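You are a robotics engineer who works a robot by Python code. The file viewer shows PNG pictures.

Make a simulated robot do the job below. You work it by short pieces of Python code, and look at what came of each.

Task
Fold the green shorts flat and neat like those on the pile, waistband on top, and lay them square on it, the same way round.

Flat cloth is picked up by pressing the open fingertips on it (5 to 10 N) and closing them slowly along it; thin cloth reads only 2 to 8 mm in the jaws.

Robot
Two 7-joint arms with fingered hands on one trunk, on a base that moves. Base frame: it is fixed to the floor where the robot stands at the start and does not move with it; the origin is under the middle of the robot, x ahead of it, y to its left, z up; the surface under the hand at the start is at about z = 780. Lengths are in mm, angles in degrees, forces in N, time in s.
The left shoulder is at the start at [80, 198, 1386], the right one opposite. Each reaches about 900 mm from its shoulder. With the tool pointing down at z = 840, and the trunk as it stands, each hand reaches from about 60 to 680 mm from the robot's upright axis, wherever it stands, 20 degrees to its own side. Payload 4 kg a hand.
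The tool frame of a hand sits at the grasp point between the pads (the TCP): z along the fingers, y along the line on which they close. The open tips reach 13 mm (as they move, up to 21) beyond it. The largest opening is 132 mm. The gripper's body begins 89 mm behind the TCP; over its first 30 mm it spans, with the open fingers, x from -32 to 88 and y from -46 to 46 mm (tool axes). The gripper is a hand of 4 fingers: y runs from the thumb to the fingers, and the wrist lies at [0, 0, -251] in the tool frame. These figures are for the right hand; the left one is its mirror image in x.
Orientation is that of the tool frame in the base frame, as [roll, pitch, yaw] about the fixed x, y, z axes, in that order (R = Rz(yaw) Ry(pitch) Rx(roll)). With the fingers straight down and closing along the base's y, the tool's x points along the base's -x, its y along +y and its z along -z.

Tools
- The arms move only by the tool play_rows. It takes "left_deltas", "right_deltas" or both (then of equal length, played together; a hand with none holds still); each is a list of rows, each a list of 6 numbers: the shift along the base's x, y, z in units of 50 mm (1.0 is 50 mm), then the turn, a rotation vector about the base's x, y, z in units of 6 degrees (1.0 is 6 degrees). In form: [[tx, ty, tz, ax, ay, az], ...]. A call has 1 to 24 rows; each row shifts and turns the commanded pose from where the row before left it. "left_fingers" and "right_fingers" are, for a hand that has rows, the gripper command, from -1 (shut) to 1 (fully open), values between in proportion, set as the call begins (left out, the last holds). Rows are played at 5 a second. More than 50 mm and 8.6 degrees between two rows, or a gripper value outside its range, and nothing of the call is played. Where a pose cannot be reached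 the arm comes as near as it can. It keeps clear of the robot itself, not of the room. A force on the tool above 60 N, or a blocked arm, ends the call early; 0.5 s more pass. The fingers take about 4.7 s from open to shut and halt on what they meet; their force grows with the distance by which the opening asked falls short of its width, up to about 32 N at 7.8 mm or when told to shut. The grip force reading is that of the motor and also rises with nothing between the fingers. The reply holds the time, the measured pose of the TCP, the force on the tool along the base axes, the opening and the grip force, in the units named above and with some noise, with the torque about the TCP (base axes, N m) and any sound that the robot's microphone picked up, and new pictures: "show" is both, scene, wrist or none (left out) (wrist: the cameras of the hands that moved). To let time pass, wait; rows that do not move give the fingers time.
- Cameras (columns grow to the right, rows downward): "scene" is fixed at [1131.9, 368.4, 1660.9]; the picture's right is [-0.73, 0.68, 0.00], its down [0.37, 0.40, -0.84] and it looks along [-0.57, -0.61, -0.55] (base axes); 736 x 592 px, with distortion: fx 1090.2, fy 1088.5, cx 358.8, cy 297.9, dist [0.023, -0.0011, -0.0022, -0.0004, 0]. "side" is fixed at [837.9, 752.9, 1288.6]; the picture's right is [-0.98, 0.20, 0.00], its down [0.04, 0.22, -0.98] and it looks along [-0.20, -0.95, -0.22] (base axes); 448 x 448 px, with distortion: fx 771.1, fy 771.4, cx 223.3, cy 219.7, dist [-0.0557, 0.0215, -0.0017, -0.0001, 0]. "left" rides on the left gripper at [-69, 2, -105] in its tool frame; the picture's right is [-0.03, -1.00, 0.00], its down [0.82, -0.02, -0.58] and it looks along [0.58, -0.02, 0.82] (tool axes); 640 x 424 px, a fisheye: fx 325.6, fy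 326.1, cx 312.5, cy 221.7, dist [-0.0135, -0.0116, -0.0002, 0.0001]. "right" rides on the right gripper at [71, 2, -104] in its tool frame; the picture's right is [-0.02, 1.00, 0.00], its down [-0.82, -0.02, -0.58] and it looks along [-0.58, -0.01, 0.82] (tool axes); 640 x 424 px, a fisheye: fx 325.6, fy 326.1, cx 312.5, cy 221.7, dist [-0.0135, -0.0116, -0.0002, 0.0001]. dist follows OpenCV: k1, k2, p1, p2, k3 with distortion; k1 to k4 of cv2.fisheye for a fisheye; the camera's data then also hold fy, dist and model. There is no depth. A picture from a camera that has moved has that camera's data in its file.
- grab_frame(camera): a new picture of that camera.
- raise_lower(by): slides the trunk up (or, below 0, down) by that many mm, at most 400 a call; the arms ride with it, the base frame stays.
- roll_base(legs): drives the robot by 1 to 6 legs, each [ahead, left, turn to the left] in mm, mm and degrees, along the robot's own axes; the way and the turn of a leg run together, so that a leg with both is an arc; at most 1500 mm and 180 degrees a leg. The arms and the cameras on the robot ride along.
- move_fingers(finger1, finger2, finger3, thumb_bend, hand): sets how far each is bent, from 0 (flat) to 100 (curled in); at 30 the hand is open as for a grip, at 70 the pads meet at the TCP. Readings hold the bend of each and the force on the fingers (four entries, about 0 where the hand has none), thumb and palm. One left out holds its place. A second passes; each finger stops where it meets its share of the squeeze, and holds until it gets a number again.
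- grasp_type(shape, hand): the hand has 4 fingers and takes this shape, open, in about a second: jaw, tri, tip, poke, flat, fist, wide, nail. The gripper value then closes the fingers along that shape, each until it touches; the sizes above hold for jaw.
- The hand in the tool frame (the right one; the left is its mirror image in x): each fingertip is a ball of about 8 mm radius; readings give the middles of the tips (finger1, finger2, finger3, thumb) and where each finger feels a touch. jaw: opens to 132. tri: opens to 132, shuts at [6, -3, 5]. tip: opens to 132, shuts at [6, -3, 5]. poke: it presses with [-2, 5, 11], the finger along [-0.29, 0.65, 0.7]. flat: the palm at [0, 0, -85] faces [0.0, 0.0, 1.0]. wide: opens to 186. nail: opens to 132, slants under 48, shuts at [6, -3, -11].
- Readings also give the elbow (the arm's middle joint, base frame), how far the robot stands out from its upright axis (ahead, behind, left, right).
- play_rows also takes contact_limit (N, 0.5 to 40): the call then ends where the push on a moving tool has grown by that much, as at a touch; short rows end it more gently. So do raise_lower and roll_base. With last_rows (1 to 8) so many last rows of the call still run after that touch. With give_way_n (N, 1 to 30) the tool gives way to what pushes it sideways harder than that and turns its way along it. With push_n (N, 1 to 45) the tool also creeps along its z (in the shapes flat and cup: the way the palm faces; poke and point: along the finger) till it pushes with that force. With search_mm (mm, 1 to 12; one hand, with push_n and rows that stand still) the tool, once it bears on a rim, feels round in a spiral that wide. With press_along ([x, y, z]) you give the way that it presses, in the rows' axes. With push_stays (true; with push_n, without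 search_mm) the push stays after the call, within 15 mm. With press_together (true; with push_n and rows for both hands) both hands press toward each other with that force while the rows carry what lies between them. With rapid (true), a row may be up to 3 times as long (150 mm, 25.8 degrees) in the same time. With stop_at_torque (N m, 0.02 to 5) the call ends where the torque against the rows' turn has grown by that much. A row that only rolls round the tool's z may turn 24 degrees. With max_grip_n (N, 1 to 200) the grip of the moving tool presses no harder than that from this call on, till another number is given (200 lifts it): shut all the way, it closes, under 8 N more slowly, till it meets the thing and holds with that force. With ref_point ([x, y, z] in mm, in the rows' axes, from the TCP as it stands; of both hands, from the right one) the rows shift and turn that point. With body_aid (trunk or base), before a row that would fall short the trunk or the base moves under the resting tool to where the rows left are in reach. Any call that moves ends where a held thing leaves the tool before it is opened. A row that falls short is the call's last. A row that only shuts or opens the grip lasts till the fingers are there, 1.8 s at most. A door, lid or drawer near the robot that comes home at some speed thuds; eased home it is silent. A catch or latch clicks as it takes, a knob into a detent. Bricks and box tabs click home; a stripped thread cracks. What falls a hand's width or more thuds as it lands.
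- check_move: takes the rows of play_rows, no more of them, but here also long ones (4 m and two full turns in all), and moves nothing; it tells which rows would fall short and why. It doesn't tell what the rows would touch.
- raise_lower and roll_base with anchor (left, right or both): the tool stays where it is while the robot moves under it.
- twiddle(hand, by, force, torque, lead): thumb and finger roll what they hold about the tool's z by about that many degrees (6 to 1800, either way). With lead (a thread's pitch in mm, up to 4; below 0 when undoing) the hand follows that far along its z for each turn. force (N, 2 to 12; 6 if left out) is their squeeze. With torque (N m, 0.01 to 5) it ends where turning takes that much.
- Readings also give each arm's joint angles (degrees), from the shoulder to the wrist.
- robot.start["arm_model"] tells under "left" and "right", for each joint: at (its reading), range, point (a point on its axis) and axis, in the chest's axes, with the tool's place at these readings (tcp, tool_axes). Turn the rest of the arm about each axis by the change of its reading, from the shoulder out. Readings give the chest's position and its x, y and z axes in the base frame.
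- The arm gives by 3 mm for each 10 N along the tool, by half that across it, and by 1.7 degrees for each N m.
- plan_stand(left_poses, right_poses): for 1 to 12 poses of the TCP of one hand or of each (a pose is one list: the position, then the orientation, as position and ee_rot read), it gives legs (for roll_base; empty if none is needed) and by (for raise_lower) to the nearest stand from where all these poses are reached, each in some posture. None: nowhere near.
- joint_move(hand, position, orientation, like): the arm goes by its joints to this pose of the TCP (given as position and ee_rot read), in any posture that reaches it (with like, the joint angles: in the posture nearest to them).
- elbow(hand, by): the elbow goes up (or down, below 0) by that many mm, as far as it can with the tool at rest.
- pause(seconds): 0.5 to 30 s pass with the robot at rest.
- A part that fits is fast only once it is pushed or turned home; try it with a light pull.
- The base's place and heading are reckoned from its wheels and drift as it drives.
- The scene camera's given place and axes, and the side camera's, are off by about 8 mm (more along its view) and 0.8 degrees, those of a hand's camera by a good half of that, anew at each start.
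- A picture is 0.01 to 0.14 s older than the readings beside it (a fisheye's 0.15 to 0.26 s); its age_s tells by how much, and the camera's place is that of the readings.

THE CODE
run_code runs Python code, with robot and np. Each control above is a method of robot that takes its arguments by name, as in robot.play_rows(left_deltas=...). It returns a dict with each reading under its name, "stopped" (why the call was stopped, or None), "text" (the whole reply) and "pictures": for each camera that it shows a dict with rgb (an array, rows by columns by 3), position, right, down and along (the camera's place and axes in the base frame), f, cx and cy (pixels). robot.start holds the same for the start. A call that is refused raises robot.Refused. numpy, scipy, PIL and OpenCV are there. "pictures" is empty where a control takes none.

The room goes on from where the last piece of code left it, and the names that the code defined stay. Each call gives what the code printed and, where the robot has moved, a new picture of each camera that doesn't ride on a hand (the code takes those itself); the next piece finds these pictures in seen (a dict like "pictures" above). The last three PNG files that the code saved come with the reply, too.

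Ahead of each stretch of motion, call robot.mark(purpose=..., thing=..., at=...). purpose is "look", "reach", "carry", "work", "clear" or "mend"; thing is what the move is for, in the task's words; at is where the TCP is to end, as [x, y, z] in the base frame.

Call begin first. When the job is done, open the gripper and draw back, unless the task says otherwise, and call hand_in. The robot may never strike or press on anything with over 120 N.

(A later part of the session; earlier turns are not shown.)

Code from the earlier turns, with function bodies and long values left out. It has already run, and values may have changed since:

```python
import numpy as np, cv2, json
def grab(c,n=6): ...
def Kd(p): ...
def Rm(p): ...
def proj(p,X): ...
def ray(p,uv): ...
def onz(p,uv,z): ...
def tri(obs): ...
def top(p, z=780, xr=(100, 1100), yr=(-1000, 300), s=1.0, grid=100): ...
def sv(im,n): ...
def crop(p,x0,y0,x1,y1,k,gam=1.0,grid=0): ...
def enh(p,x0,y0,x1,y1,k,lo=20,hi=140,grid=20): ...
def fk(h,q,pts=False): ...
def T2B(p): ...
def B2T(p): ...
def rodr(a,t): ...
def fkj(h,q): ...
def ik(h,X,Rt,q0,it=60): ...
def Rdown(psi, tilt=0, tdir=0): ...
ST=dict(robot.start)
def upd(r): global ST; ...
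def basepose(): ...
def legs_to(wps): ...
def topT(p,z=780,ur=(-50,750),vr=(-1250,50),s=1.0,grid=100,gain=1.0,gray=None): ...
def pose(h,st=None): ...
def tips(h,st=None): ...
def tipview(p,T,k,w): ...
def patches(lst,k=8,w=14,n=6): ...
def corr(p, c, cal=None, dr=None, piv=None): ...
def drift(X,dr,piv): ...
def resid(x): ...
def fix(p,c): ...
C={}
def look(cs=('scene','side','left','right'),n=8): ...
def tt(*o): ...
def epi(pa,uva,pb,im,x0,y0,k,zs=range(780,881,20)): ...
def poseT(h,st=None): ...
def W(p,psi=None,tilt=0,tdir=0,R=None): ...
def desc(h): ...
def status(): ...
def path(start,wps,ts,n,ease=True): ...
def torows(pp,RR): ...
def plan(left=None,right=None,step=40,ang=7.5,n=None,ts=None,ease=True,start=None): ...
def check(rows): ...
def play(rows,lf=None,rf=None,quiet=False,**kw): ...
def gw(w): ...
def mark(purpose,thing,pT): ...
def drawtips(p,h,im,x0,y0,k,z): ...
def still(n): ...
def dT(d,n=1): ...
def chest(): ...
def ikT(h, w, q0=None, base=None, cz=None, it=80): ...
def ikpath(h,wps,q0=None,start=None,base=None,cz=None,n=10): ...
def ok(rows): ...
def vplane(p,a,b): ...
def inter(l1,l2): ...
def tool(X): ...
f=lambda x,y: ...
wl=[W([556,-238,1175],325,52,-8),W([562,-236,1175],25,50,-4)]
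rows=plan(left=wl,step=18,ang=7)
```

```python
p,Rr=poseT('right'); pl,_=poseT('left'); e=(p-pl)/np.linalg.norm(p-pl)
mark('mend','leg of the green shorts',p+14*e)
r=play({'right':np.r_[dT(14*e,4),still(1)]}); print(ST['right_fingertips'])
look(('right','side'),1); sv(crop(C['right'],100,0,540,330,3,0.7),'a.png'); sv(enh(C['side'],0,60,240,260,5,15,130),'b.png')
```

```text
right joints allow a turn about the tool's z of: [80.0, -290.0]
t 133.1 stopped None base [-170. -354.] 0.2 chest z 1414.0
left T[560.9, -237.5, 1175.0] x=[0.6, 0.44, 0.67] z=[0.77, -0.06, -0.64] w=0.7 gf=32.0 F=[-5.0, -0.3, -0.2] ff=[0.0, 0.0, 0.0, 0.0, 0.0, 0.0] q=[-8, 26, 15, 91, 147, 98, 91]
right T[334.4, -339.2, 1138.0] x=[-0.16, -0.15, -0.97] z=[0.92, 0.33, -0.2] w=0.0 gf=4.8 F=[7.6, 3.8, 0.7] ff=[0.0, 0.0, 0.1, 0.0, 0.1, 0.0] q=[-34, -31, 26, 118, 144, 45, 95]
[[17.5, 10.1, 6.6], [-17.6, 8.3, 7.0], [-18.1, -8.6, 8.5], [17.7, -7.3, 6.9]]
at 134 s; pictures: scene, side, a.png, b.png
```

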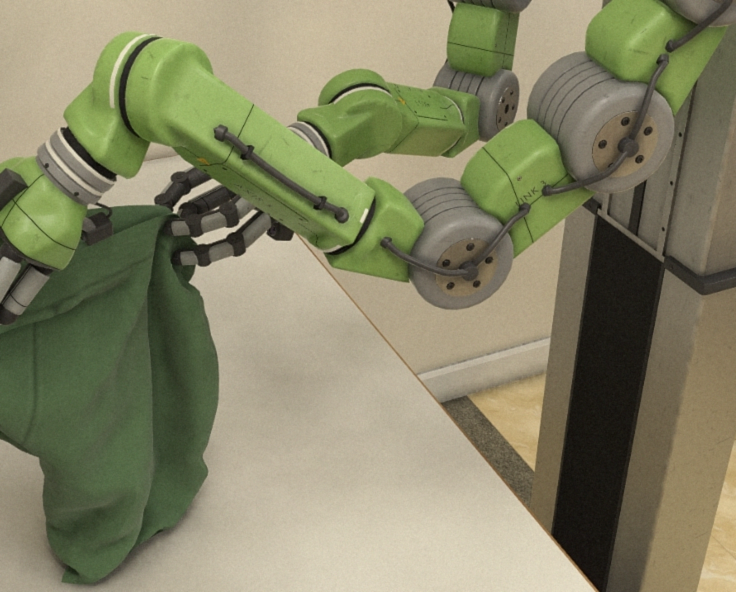

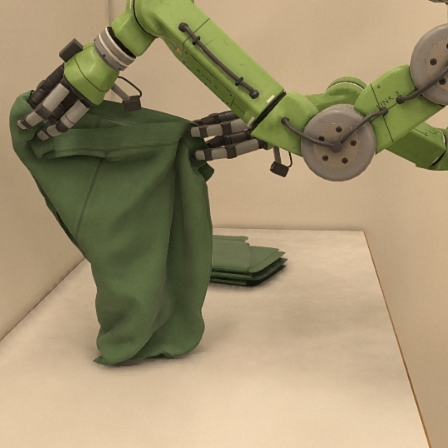

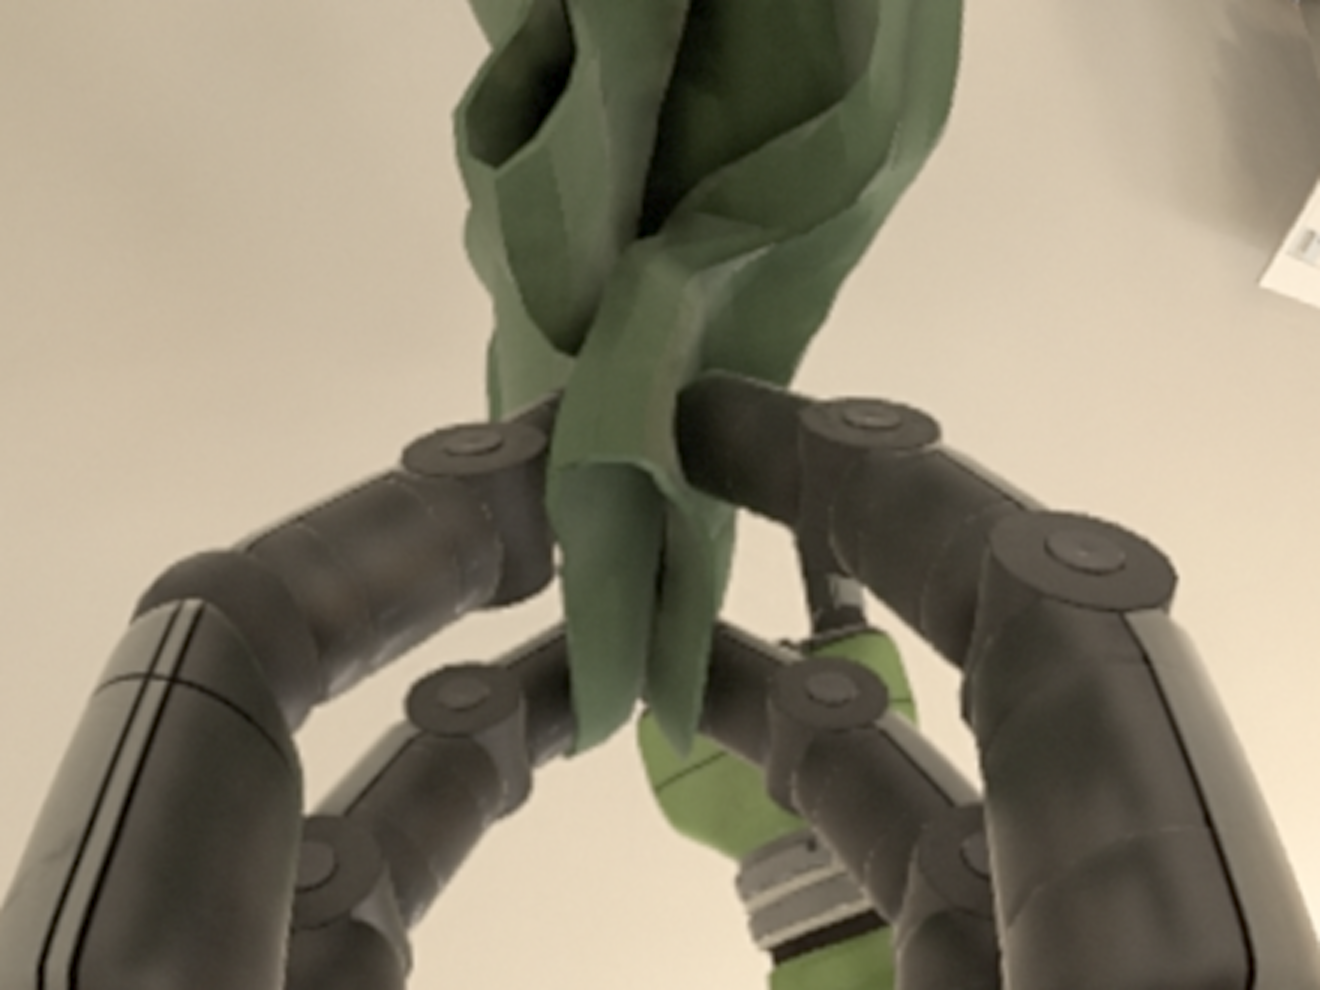

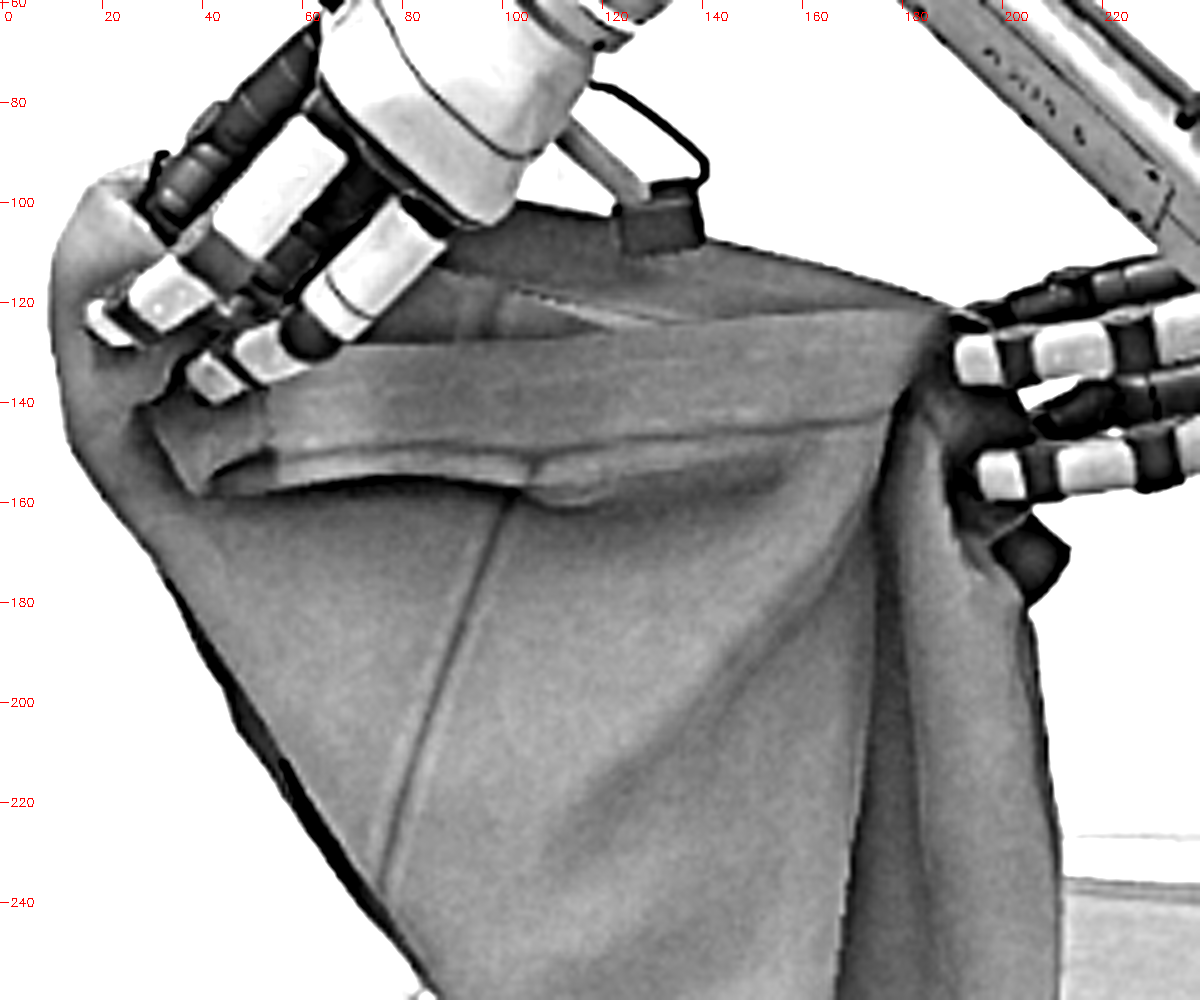

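```python
mark('mend','waistband corner of the green shorts',[385,-320,1060])
rows=plan(right=[W([385,-320,1060],203,70,18)],step=25); ok(rows)
play(rows,quiet=True,max_grip_n=200)
play({'right':still(7)},rf=gw(60),quiet=True)
rows=plan(right=[W([340,-335,1030],200,66,16)],step=20); ok(rows)
play(rows)
look(n=1); C14=dict(C); sv(crop(C['right'],0,0,640,424,2,0.7),'a.png'); sv(enh(C['side'],0,60,240,400,3.5,15,130),'b.png')
```

```text
5 rows; every row is in reach
right joints allow a turn about the tool's z of: [80.0, -300.0]
right joints allow a turn about the tool's z of: [80.0, -300.0]
4 rows; every row is in reach
right joints allow a turn about the tool's z of: [70.0, -310.0]
t 140.3 stopped None base [-170. -354.] 0.2 chest z 1414.1
left T[562.9, -236.2, 1175.1] x=[0.6, 0.44, 0.67] z=[0.76, -0.05, -0.65] w=0.6 gf=31.1 F=[0.3, 1.0, -0.2] ff=[0.0, 0.1, 0.0, 0.0, 0.1, 0.0] q=[-8, 26, 15, 91, 147, 99, 92]
right T[339.5, -335.1, 1029.9] x=[-0.37, -0.18, -0.91] z=[0.88, 0.25, -0.4] w=60.9 gf=0.1 F=[-0.3, 2.0, 1.5] ff=[0.1, 0.0, 0.0, 0.0, 0.0, 0.1] q=[-37, -26, 22, 108, 138, 50, 103]
at 143 s; pictures: scene, side, a.png, b.png
```

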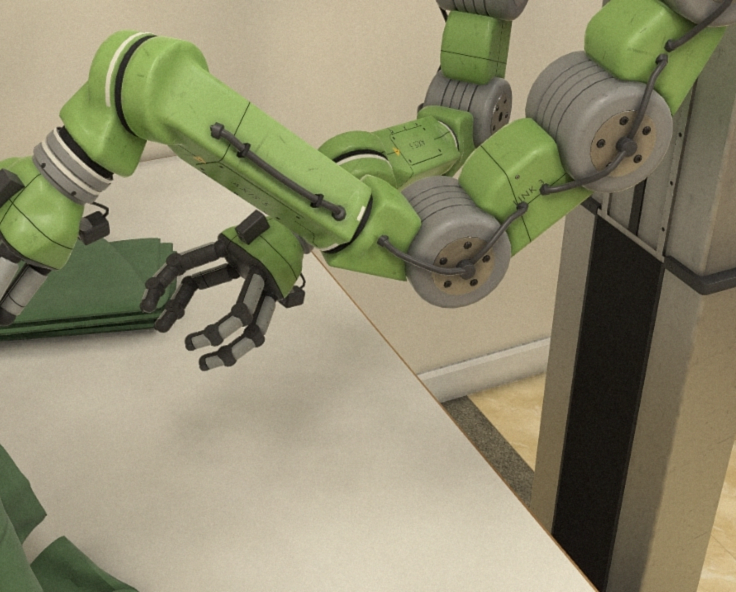

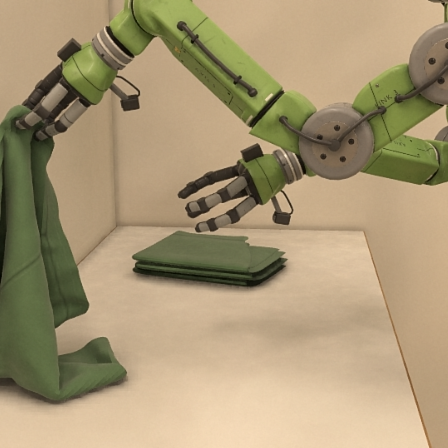

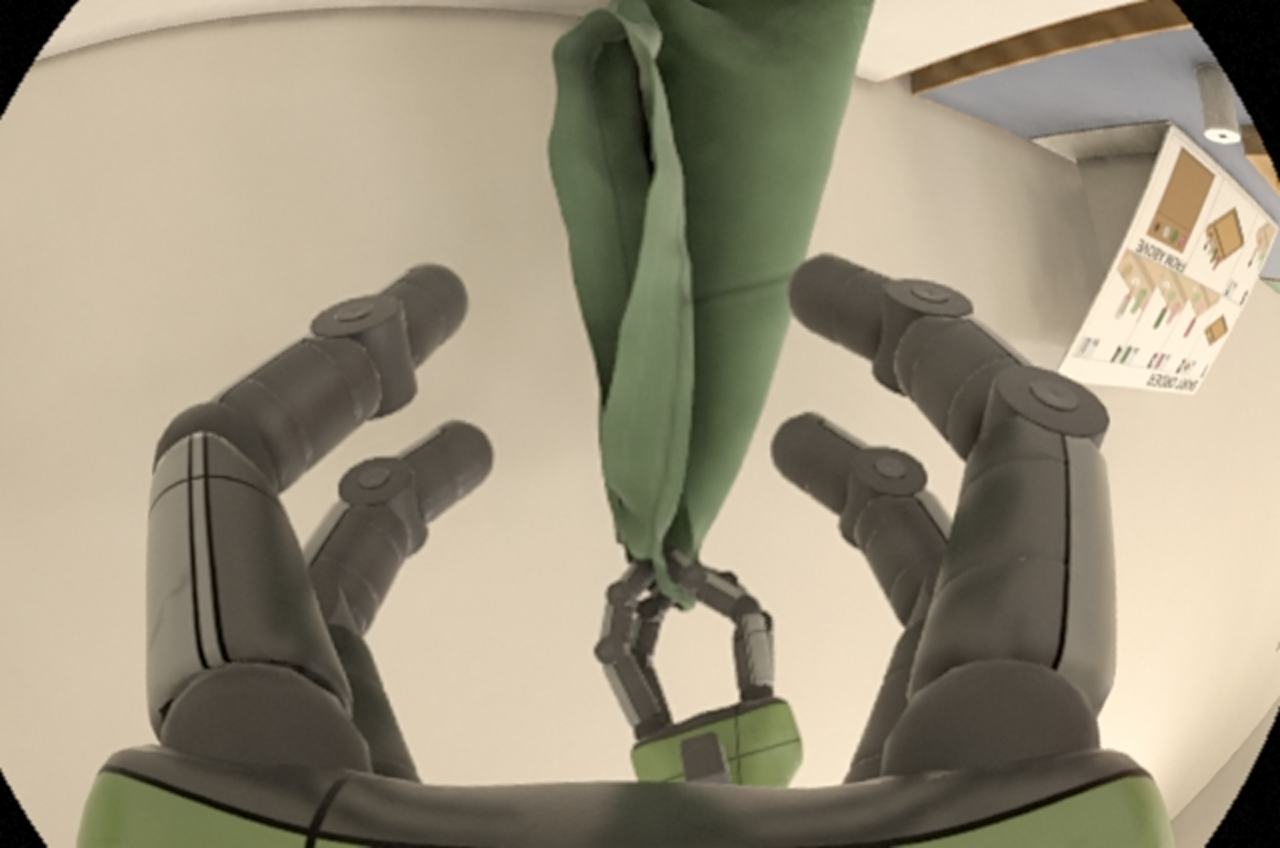

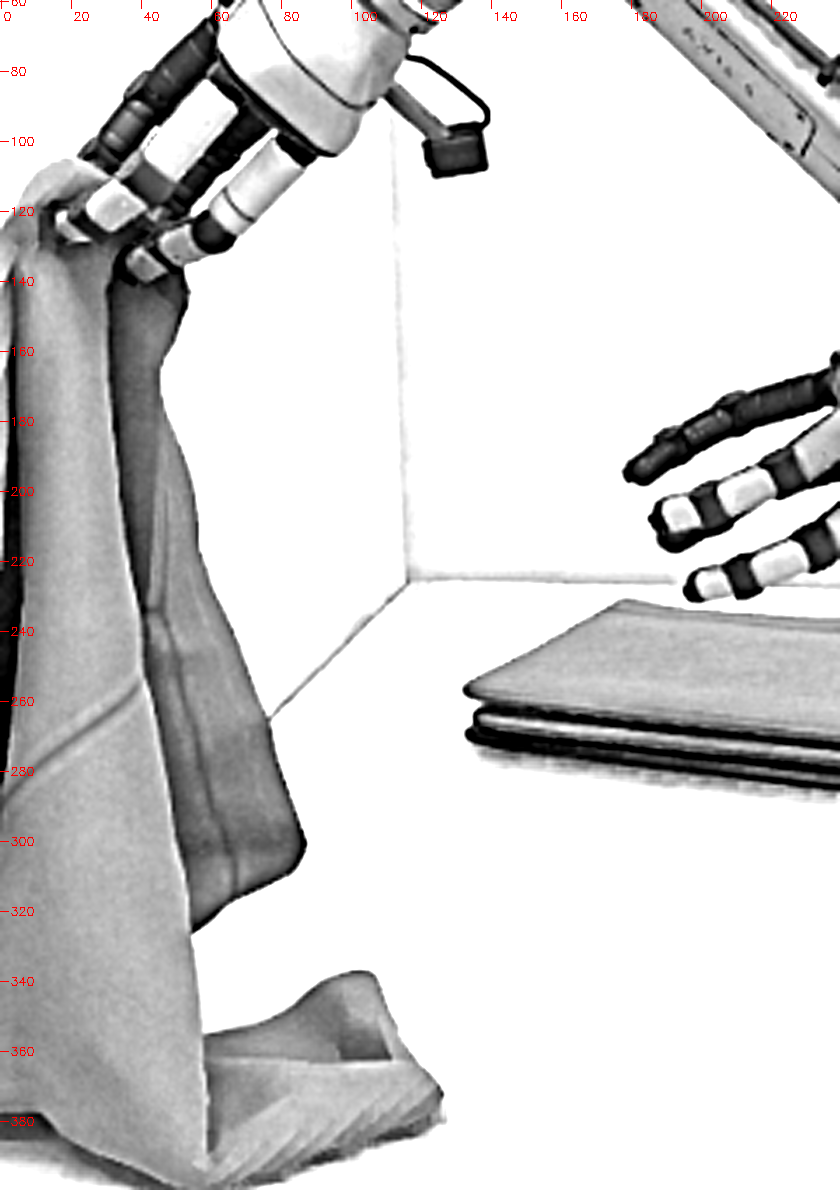

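```python
look(('side','scene','right'),3); C14=dict(C); S,D,R=C['scene'],C['side'],C['right']
sv(enh(S,0,430,150,592,6,15,130),'a.png'); sv(enh(R,250,0,400,160,6,25,140),'b.png')
print('rim low',tt((S,(46,513)),(D,(86.5,301))),tt((R,(326,25)),(D,(86.5,301))))
print('rim mid',tt((R,(328,85)),(D,(77,265))))
print('bottom',tt((R,(303,7)),(D,(83,309))))
print('line',tt((R,(343,100)),(D,(55,265))))
print('panel',tt((R,(349,150)),(D,(40,254))))
```

```text
rim low ([506.0, -281.0, 888.0], [0.8, 0.8]) ([505.0, -279.0, 886.0], [2.0, 2.0])
rim mid ([515.0, -271.0, 947.0], [2.9, 2.9])
bottom ([518.0, -299.0, 865.0], [2.7, 2.7])
line ([542.0, -244.0, 954.0], [2.3, 2.3])
panel ([558.0, -223.0, 993.0], [13.0, 13.0])
at 145 s; pictures: a.png, b.png
```

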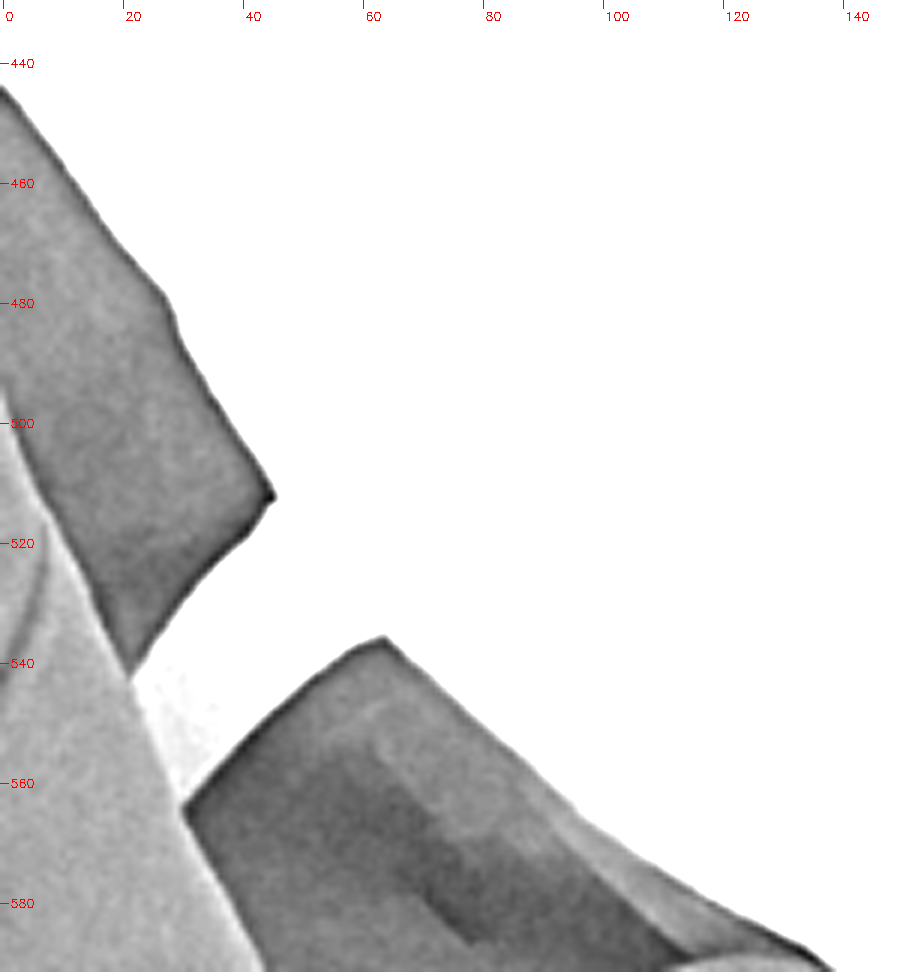

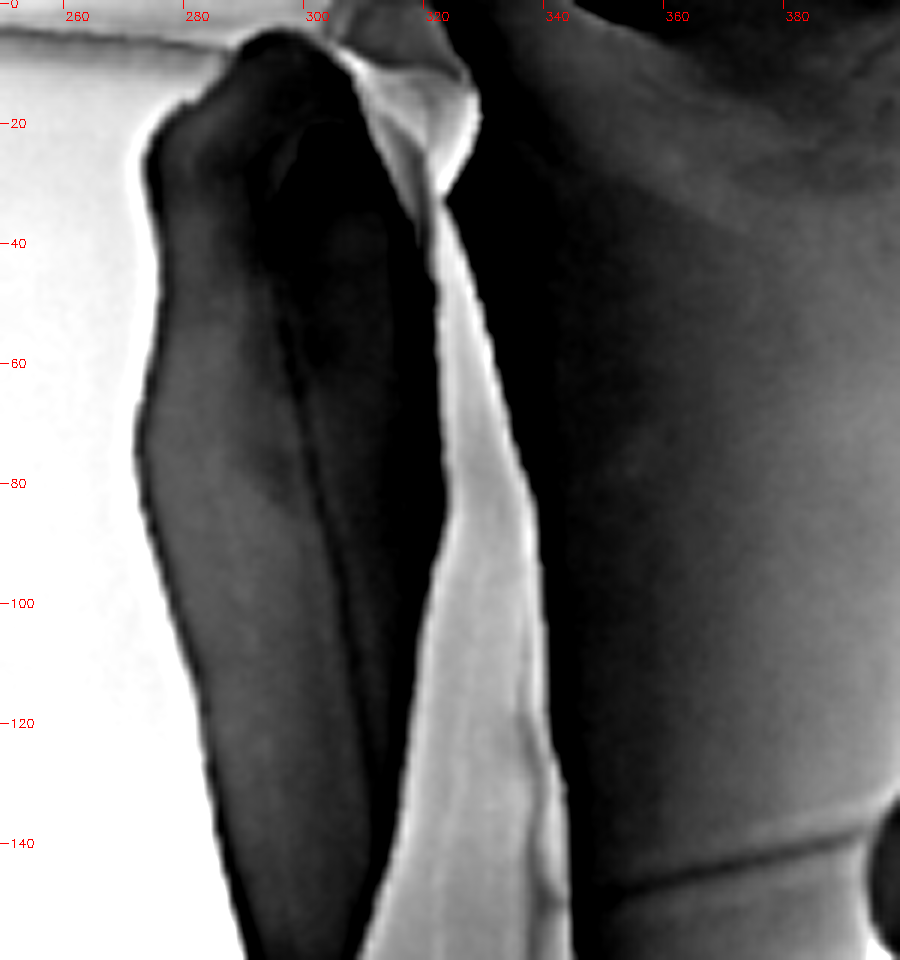

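```python
G=np.array([534,-291,890.]); Rg=Rdown(203,70,23)
wr=[W(G-55*Rg[:,2],R=Rg)]
rows=plan(right=wr,step=30); ok(rows)
mark('reach','waistband corner of the green shorts',G)
play(rows,rf=gw(66))
look(('right','side'),2); C15=dict(C); R=C['right']
im=crop(R,100,0,540,330,3,0.6)
p,Rr=pose('right')
for t in tips('right'):
    for s in (25,55):
        u=proj(R,t+s*Rr[:,2])[0]; cv2.drawMarker(im,(int((u[0]-100+.5)*3),int((u[1]+.5)*3)),(255,0,0) if s==55 else (255,255,0),0,12,1)
sv(im,'a.png'); sv(crop(C['side'],20,230,180,400,6,0.7,10),'b.png')
```

```text
8 rows; every row is in reach
right joints allow a turn about the tool's z of: [60.0, -360.0]
t 147.7 stopped None base [-170. -354.] 0.2 chest z 1421.8
left T[562.6, -235.9, 1175.7] x=[0.6, 0.45, 0.67] z=[0.76, -0.05, -0.64] w=0.6 gf=31.9 F=[1.7, 1.2, 0.2] ff=[0.1, 0.0, 0.0, 0.0, 0.1, 0.0] q=[-8, 36, -6, 102, 146, 100, 92]
right T[486.4, -311.3, 908.7] x=[-0.31, -0.13, -0.94] z=[0.87, 0.37, -0.34] w=65.5 gf=0.0 F=[-0.0, 1.1, 0.5] ff=[0.0, 0.0, 0.0, 0.0, 0.0, 0.1] q=[-23, -4, 36, 38, 165, 0, 105]
at 149 s; pictures: scene, side, a.png, b.png
```

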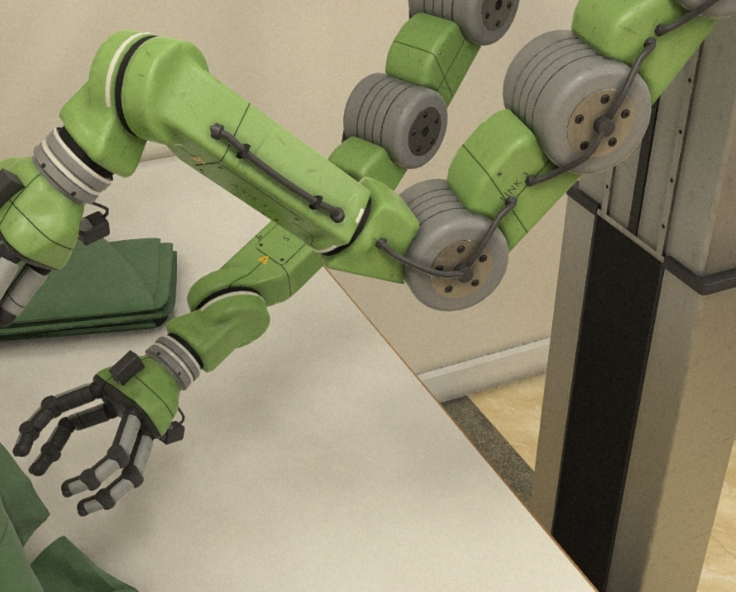

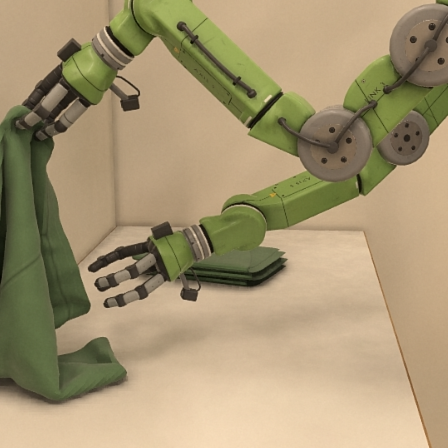

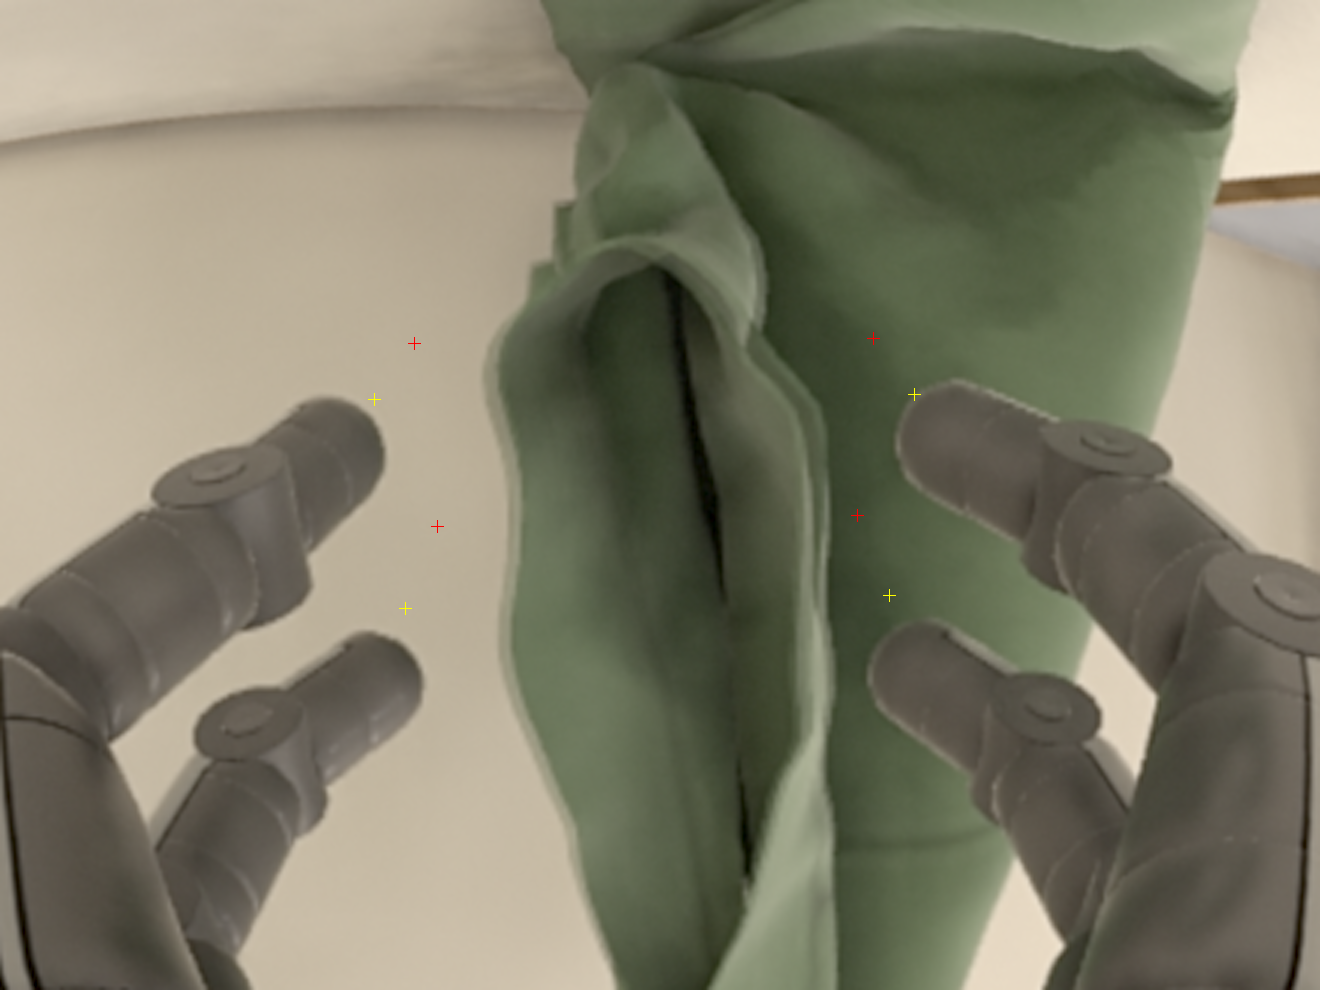

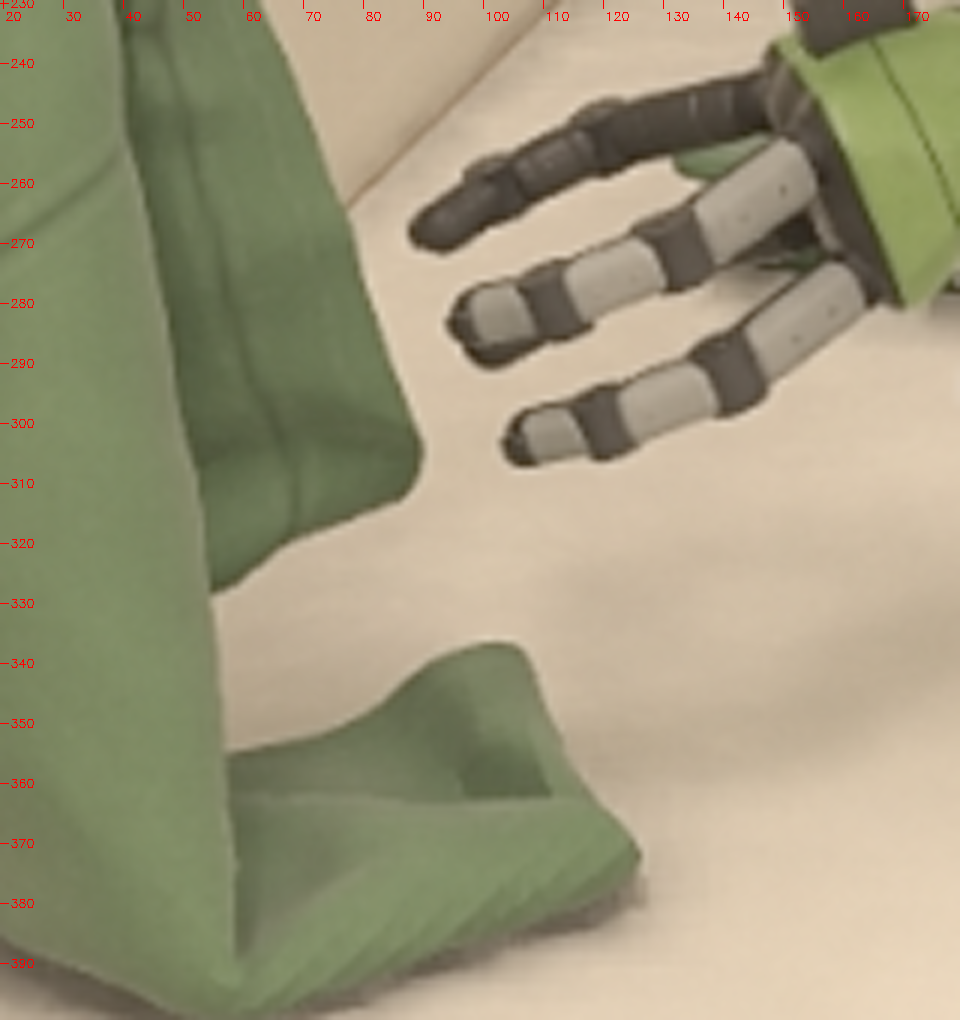

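```python
p,Rr=poseT('right'); G=p+Rr@[4,2,56]
rows=plan(right=[W(G,R=Rg)],step=14); ok(rows)
mark('reach','waistband corner of the green shorts',G)
play(rows)
look(('right',),1); sv(crop(C['right'],100,0,540,330,3,0.6),'a.png')
if not ST['stopped']:
    play({'right':still(14)},rf=-1,max_grip_n=200); print(ST['right_fingertips'])
    look(('right',),1); sv(crop(C['right'],100,0,540,330,3,0.6),'b.png')
```

```text
5 rows; right hand would fall short: row 5 (row 5: joint 5 at its end (1 is at the shoulder); short by 10.0 mm and 0.0 degrees; another posture of the arm reaches the last pose; with body_aid the robot looks for a place from which the rows are in reach)
Traceback (most recent call last):
  File "code67", line 3, in <module>
    rows=plan(right=[W(G,R=Rg)],step=14); ok(rows)
                                          ~~^^^^^^
  File "code36", line 14, in ok
    assert 'every row is in reach' in t, 'not in reach'
           ^^^^^^^^^^^^^^^^^^^^^^^^^^^^
AssertionError: not in reach
at 149 s; pictures: scene, side
```

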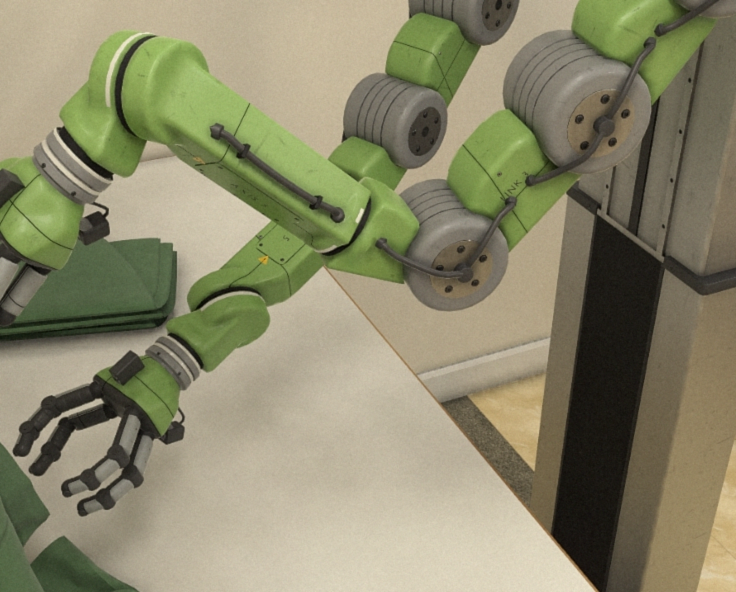

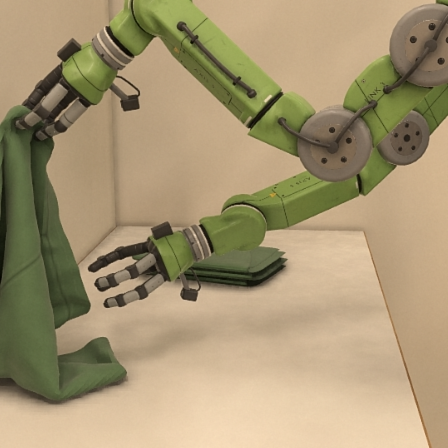

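```python
for tl,td in ((64,21),(60,20),(56,19),(62,17)):
    Rg=Rdown(180+td,tl,td); rows=plan(right=[W(G,R=Rg)],step=14)
    try: ok(rows); print(tl,td,ikpath('right',[W(G,R=Rg)],n=6)[0].round())
    except AssertionError: pass
```

```text
5 rows; every row is in reach
64 21 [-24.  20.  11.  38. 152.   6. 116.]
5 rows; every row is in reach
60 20 [-24.  18.  22.  30. 155.  11. 111.]
5 rows; every row is in reach
56 19 [-24.  17.  28.  25. 157.  16. 108.]
5 rows; every row is in reach
62 17 [-26.  23.   4.  44. 138.  14. 129.]
at 149 s; pictures: scene, side
```

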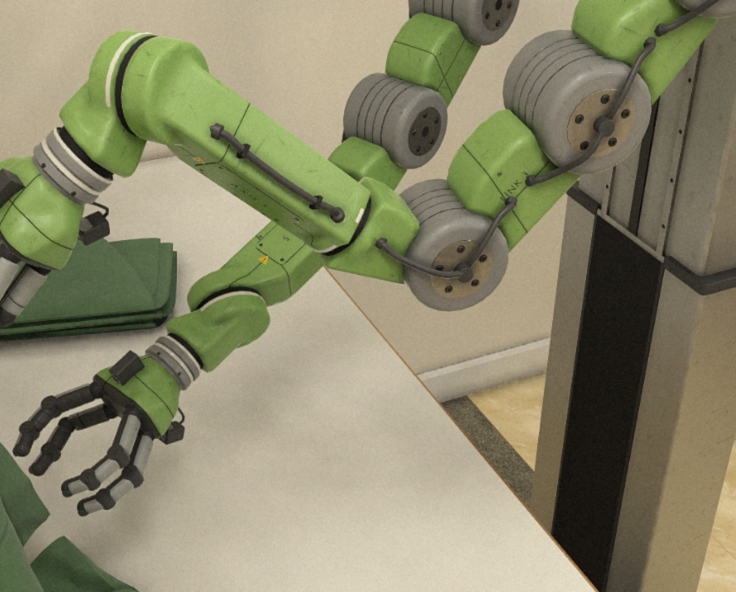

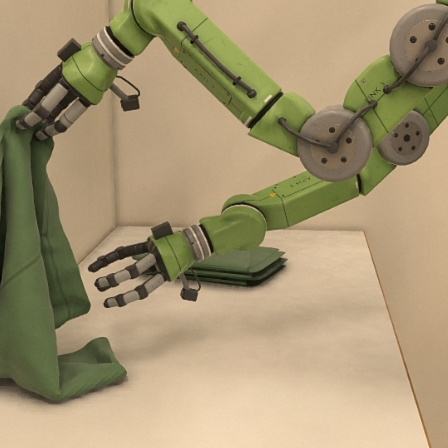

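```python
Rg=Rdown(201,63,21); rows=plan(right=[W(G,R=Rg)],step=14); ok(rows)
mark('reach','waistband corner of the green shorts',G)
play(rows)
look(('right','side'),1); sv(crop(C['right'],100,0,540,330,3,0.6),'a.png'); sv(crop(C['side'],20,230,180,400,6,0.7,10),'b.png')
```

```text
5 rows; every row is in reach
right joints allow a turn about the tool's z of: [70.0, -360.0]
t 150.3 stopped None base [-170. -354.] 0.2 chest z 1419.0
left T[562.7, -235.8, 1175.1] x=[0.6, 0.44, 0.67] z=[0.76, -0.05, -0.65] w=0.6 gf=32.7 F=[0.9, -0.9, -0.1] ff=[0.0, 0.0, 0.0, 0.1, 0.0, 0.1] q=[-8, 36, -5, 102, 146, 100, 91]
right T[532.6, -288.4, 885.7] x=[-0.43, -0.16, -0.89] z=[0.83, 0.32, -0.46] w=65.5 gf=0.0 F=[-0.9, 0.8, 0.4] ff=[0.0, 0.1, 0.0, 0.0, 0.1, 0.1] q=[-24, 16, 24, 28, 146, 6, 123]
at 151 s; pictures: scene, side, a.png, b.png
```

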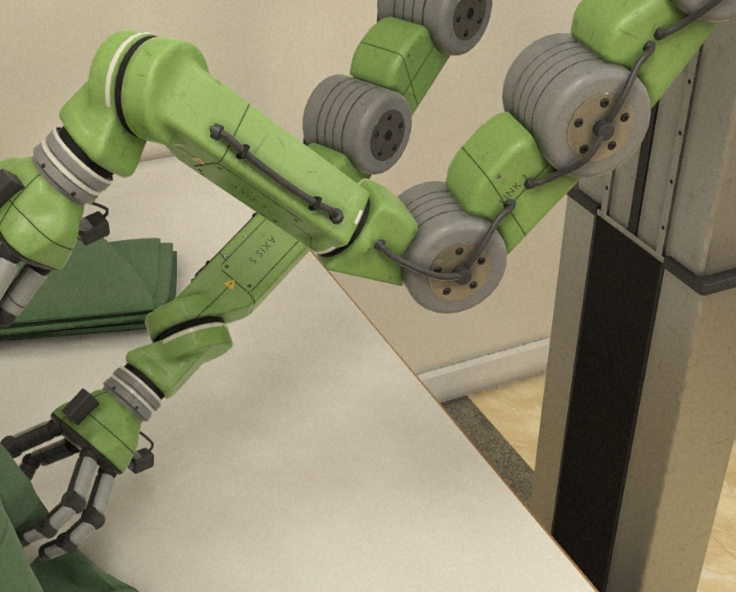

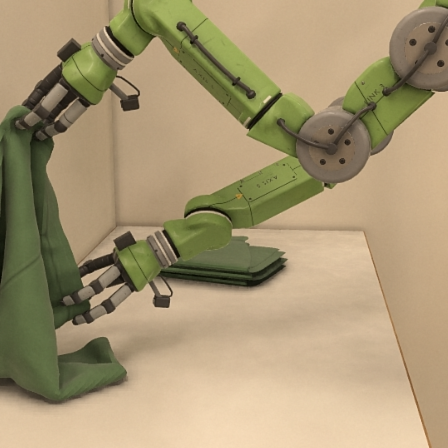

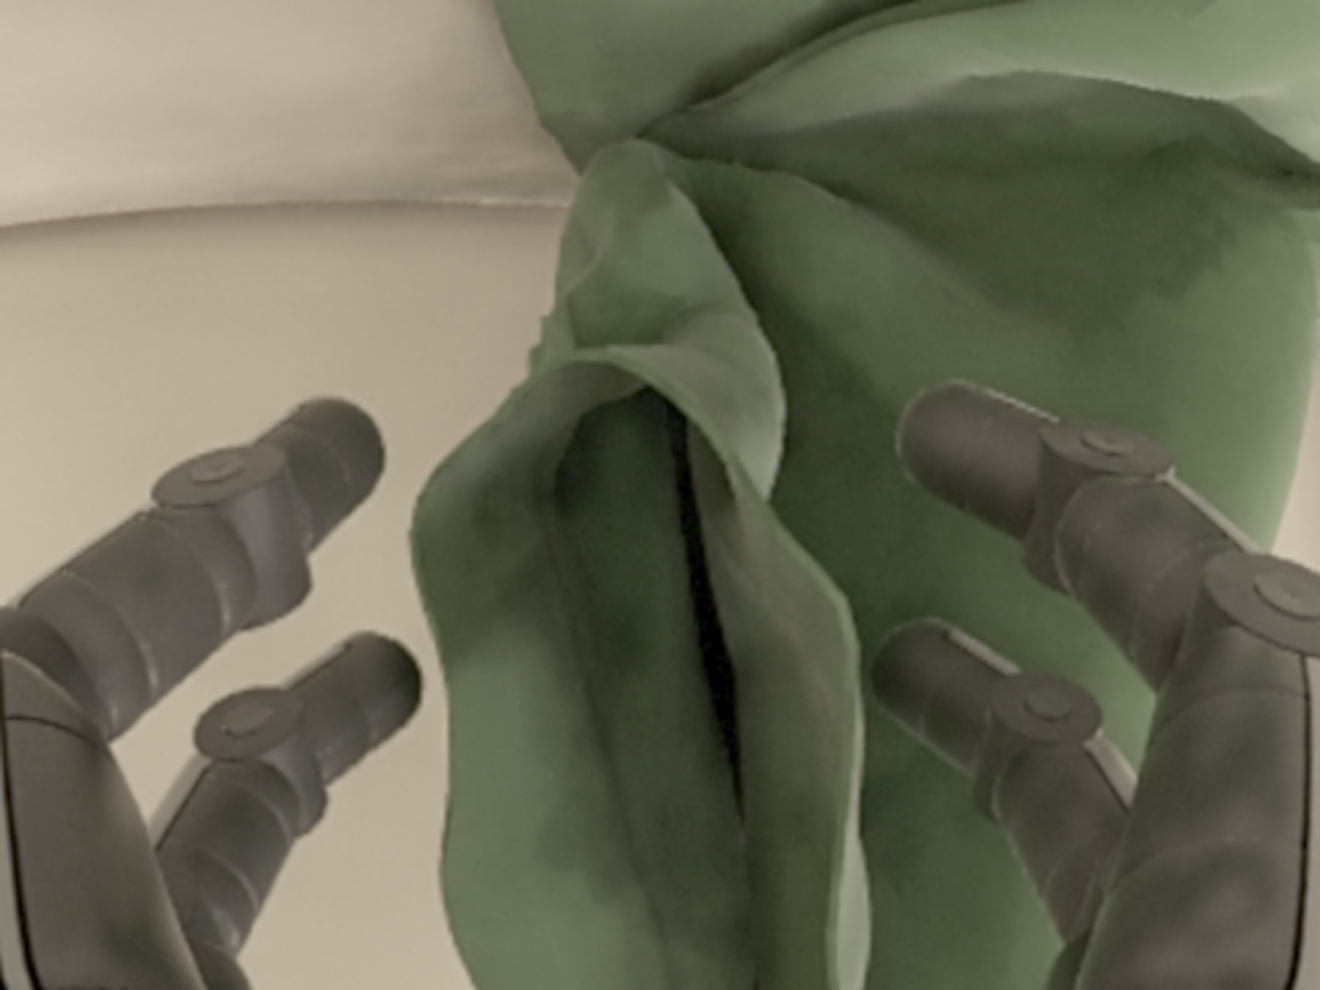

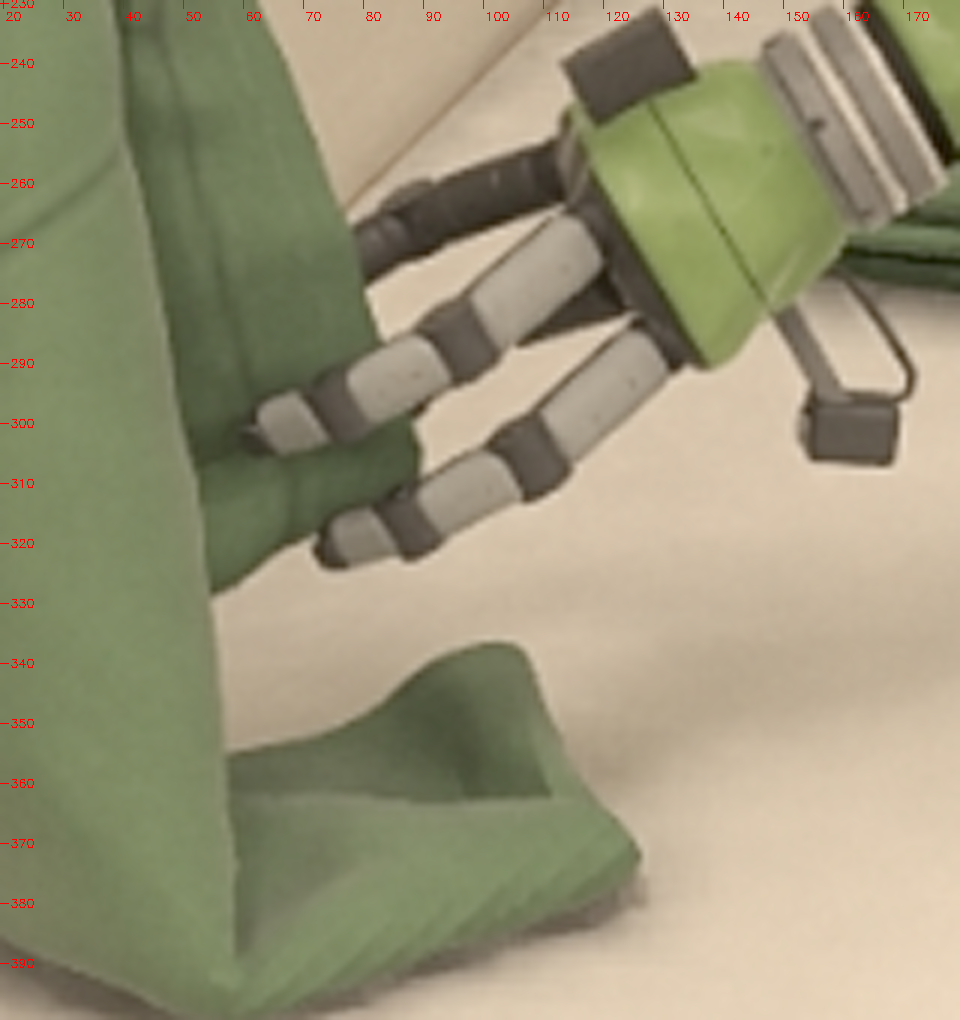

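```python
play({'right':still(14)},rf=-1,max_grip_n=200); print(ST['right_fingertips'])
look(('right',),1); sv(crop(C['right'],100,0,540,330,3,0.6),'b.png')
```

```text
right joints allow a turn about the tool's z of: [70.0, -360.0]
t 156.4 stopped None base [-170. -354.] 0.2 chest z 1419.0
left T[562.8, -235.8, 1175.2] x=[0.6, 0.45, 0.67] z=[0.76, -0.05, -0.65] w=0.6 gf=32.1 F=[1.3, 0.2, -1.0] ff=[0.0, 0.1, 0.0, 0.0, 0.0, 0.0] q=[-8, 36, -5, 102, 146, 100, 91]
right T[532.8, -288.4, 885.1] x=[-0.42, -0.16, -0.89] z=[0.83, 0.32, -0.46] w=0.0 gf=32.2 F=[-0.1, 0.3, 0.9] ff=[0.1, 0.0, 0.0, 0.1, 0.0, 0.0] q=[-24, 16, 24, 28, 146, 6, 123]
[[18.0, 12.9, 8.2], [-17.7, 7.9, 8.3], [-17.7, -4.1, 3.9], [18.0, 0.2, 3.4]]
at 157 s; pictures: scene, side, b.png
```

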